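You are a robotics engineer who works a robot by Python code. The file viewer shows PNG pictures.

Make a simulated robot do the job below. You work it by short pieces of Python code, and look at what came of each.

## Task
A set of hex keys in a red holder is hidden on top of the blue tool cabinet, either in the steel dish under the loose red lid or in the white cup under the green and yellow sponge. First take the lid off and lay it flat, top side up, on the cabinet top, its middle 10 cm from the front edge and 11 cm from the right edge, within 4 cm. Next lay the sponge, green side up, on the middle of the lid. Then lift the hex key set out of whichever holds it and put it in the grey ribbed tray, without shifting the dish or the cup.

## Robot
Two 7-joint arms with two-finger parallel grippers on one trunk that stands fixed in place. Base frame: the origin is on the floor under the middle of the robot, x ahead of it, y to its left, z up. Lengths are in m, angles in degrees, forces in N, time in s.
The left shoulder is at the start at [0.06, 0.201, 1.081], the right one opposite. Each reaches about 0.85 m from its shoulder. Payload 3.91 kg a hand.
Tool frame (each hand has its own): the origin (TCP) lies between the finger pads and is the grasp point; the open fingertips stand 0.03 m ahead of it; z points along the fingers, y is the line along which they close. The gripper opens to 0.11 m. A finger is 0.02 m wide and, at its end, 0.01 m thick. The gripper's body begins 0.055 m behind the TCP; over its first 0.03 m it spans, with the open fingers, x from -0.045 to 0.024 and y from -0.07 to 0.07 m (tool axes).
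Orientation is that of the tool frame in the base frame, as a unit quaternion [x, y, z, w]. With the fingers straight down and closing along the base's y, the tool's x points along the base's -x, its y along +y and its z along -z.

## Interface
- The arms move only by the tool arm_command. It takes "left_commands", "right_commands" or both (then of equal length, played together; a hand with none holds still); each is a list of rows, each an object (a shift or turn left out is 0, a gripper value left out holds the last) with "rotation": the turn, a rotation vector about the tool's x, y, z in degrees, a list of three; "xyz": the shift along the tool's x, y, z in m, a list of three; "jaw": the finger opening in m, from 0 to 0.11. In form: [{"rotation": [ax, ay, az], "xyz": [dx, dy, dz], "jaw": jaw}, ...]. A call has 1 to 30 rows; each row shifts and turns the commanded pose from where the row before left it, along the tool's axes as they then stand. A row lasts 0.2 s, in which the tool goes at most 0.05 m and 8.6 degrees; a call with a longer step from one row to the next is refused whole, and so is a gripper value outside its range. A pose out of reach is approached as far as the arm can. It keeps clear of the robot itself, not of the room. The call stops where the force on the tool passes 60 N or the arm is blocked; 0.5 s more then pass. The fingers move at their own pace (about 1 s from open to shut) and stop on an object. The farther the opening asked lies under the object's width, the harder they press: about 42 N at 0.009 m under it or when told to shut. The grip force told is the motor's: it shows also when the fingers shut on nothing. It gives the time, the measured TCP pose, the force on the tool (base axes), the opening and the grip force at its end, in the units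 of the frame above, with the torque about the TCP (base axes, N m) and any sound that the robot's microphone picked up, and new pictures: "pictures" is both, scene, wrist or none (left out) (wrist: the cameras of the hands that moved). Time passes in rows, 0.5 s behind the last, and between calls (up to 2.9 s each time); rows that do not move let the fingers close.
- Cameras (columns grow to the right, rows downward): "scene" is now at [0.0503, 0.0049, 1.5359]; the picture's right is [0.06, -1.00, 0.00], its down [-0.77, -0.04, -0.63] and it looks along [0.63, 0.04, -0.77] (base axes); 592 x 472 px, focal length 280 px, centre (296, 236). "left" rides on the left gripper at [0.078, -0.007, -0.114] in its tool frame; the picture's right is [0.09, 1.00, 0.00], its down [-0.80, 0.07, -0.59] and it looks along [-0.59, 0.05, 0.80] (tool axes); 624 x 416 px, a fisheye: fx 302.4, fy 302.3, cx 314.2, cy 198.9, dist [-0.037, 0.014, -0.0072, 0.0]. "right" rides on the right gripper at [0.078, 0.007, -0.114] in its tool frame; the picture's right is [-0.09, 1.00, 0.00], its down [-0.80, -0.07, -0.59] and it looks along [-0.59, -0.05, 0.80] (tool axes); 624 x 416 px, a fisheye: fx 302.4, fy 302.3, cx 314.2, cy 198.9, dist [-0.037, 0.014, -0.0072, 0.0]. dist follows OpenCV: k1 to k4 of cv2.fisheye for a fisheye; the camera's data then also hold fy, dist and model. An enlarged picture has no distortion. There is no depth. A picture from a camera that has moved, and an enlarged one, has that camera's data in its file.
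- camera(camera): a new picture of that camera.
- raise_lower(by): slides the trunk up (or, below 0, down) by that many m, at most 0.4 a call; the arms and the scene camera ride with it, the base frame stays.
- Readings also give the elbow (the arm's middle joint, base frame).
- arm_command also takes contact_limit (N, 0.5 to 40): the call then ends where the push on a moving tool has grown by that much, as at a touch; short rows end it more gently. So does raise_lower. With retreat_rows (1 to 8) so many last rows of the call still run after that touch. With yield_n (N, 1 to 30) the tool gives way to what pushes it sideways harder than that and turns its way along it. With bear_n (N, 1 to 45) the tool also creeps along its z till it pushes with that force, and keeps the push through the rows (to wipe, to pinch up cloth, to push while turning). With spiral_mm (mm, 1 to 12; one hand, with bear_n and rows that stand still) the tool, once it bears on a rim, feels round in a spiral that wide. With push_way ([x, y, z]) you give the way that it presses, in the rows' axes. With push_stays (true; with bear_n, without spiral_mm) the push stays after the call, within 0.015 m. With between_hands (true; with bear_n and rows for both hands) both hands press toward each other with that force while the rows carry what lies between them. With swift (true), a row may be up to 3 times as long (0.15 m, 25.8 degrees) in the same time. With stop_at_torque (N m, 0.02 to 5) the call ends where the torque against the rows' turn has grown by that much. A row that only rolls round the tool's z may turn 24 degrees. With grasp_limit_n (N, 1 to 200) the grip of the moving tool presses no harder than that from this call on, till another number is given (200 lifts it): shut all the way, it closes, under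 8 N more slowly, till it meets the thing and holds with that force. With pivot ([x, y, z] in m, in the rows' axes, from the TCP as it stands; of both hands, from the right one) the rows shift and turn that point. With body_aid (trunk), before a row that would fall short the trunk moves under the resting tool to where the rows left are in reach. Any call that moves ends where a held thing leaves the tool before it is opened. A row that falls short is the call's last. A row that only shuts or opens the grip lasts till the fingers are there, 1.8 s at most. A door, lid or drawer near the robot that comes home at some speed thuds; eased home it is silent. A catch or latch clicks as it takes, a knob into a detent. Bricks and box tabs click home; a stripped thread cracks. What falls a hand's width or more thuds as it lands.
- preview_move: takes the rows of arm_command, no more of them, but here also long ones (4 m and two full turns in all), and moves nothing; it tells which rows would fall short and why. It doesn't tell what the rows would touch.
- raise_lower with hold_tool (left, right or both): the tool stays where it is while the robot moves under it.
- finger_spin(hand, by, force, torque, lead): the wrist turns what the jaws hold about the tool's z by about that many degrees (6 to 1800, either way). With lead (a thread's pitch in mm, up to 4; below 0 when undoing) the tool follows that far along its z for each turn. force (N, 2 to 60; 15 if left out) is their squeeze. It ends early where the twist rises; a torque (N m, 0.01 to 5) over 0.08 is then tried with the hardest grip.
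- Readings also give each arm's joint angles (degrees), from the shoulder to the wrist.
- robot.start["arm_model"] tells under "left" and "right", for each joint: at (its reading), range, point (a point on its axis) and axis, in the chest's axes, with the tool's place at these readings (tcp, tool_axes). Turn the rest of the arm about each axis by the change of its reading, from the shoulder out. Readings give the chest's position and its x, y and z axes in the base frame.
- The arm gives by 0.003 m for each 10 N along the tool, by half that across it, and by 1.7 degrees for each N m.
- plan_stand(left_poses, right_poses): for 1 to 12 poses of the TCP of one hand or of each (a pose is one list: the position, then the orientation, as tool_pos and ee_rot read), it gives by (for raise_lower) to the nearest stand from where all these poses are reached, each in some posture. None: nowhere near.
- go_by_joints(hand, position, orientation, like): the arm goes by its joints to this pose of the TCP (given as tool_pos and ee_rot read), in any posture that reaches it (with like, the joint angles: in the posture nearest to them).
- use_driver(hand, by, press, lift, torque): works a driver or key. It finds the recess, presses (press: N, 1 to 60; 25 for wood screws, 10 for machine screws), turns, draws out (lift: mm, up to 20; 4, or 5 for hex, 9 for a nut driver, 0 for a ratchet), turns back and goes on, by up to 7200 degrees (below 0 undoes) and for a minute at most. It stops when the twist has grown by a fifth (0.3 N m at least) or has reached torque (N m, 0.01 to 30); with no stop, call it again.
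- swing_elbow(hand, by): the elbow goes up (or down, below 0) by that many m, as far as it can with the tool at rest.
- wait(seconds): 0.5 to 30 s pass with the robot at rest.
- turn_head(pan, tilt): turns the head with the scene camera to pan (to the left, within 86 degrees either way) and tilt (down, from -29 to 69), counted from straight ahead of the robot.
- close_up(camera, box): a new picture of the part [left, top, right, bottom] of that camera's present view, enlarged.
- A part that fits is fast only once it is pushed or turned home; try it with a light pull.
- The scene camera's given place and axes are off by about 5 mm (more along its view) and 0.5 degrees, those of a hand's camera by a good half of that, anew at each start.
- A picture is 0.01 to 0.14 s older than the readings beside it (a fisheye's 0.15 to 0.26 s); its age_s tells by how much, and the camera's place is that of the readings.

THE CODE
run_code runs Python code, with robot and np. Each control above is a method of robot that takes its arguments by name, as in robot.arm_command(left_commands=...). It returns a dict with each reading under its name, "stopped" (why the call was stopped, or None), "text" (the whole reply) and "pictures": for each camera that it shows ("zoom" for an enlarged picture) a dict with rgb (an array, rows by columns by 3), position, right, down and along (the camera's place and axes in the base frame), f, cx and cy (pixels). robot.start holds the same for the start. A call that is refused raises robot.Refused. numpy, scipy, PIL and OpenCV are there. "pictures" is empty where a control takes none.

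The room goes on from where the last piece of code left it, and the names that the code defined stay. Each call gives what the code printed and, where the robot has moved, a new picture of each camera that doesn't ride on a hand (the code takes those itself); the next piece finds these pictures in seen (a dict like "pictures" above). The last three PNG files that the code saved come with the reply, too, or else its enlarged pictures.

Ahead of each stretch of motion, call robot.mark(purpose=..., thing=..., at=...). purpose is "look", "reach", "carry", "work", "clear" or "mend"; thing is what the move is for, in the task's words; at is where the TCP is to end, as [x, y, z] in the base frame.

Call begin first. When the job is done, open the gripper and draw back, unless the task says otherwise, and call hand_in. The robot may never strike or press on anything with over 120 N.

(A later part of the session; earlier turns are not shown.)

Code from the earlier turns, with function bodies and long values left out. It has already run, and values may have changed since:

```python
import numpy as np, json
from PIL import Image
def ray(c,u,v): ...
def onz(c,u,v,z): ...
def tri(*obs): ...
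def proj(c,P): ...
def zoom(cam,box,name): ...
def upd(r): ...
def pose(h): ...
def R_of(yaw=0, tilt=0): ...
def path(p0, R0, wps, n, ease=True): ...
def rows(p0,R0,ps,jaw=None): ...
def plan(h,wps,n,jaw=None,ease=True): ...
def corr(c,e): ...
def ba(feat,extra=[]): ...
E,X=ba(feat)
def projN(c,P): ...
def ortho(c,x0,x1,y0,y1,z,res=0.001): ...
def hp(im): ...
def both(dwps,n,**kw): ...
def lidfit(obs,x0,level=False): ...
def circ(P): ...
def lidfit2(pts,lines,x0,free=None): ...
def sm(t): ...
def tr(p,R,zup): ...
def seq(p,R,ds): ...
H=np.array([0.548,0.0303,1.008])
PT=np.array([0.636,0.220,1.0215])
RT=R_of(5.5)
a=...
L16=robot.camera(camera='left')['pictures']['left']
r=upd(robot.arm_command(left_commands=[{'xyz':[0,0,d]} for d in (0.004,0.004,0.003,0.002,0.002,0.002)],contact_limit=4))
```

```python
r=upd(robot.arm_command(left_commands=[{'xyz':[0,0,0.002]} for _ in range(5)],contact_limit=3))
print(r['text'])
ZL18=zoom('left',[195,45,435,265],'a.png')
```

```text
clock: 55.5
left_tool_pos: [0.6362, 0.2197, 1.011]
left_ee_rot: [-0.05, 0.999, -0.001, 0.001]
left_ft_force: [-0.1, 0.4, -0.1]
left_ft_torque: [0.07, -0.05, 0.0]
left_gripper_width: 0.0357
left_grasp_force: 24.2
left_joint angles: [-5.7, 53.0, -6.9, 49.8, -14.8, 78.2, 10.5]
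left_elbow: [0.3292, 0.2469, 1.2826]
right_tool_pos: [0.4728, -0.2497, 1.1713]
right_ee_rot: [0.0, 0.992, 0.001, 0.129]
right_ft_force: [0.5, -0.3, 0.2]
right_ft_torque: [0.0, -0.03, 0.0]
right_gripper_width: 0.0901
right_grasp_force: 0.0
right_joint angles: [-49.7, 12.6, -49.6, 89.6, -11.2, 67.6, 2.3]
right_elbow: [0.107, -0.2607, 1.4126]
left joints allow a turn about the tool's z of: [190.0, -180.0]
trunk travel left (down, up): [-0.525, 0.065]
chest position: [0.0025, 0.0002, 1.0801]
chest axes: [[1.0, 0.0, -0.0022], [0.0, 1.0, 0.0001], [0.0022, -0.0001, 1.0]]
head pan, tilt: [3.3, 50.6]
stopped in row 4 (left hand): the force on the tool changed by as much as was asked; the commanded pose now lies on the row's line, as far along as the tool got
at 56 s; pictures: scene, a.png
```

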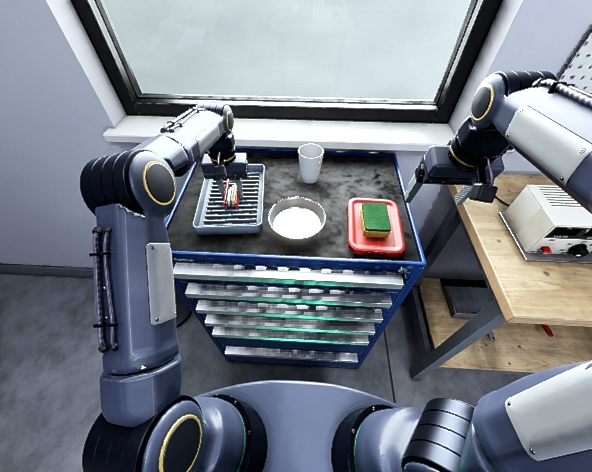

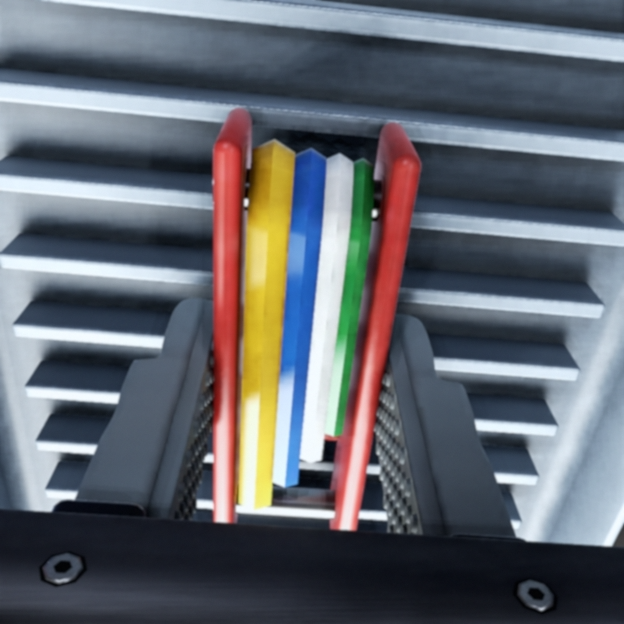

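```python
END=np.array([0.53,0.28,1.16])
robot.mark(purpose='clear',thing='hex key set',at=[float(x) for x in END])
pl,Rl=pose('left')
a=[{'jaw':0.065}]+plan('left',[(pl+[-0.003,0.002,0.05],Rl),(END,Rl)],9)
r=upd(robot.arm_command(left_commands=a))
print(r['text'])
F1=zoom('scene',[150,125,430,290],'a.png')
F2=zoom('scene',[190,155,280,240],'b.png')
F3=zoom('scene',[262,188,334,246],'c.png')
cs=corr(F3,E['s']);print('dish expected rim px',[proj(cs,[0.5463+0.074*np.cos(t),0.0301+0.074*np.sin(t),1.003]).round() for t in np.arange(4)*np.pi/2])
```

```text
left max step 0.0367 0.0
clock: 58.4
left_tool_pos: [0.5308, 0.2821, 1.1603]
left_ee_rot: [-0.05, 0.999, -0.002, 0.001]
left_ft_force: [-1.2, -0.3, -0.7]
left_ft_torque: [0.02, 0.03, 0.01]
left_gripper_width: 0.0644
left_grasp_force: 0.1
left_joint angles: [-7.5, 27.8, -8.1, 62.9, -16.2, 89.5, 6.2]
left_elbow: [0.2156, 0.283, 1.3678]
right_tool_pos: [0.4715, -0.2487, 1.1706]
right_ee_rot: [0.0, 0.992, 0.001, 0.129]
right_ft_force: [-0.3, 0.4, 0.2]
right_ft_torque: [-0.04, 0.0, -0.05]
right_gripper_width: 0.0901
right_grasp_force: 0.0
right_joint angles: [-49.6, 12.7, -49.6, 89.5, -11.0, 67.6, 2.2]
right_elbow: [0.1103, -0.262, 1.4088]
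left joints allow a turn about the tool's z of: [190.0, -180.0]
trunk travel left (down, up): [-0.525, 0.065]
chest position: [0.0021, 0.0004, 1.0801]
chest axes: [[1.0, 0.0, -0.0019], [0.0, 1.0, -0.0001], [0.0019, 0.0001, 1.0]]
head pan, tilt: [3.3, 50.6]
dish expected rim px [array([301.,  73.]), array([ 58., 223.]), array([276., 414.]), array([522., 242.])]
at 58 s; pictures: scene, a.png, b.png, c.png
```

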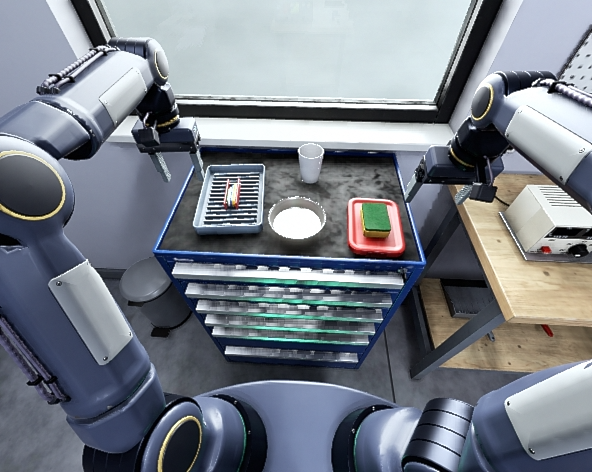

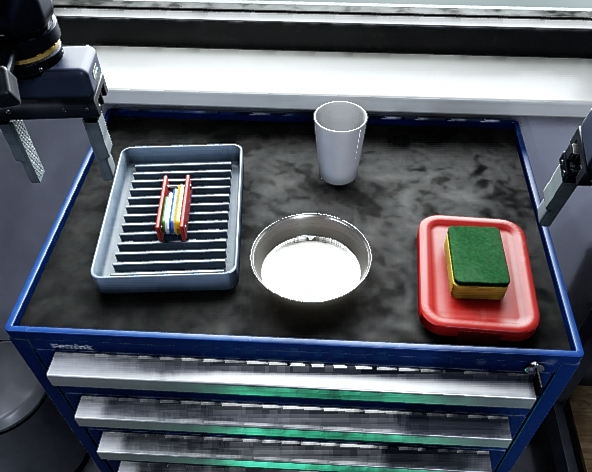

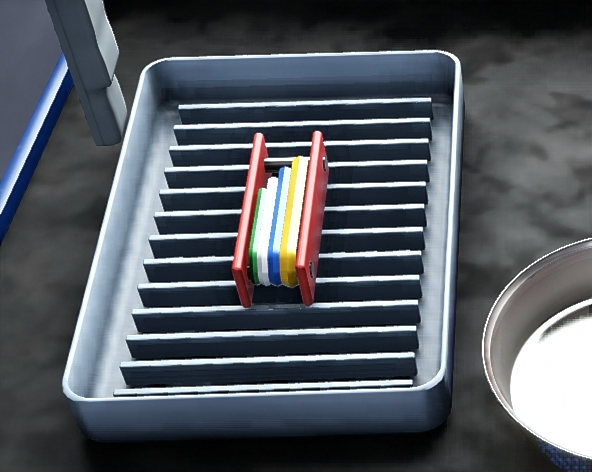

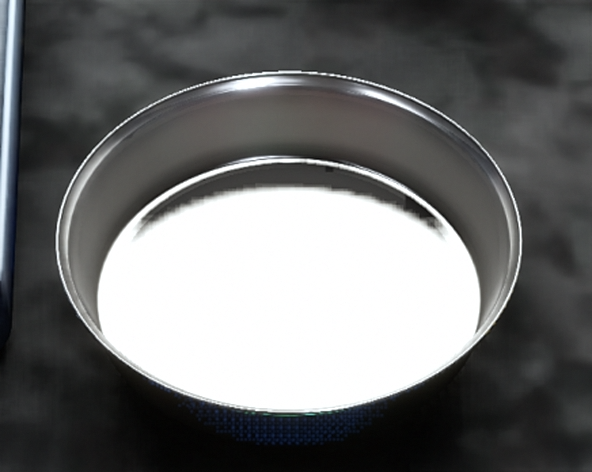

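Request:
hand_in()

```text
Handed in.
```

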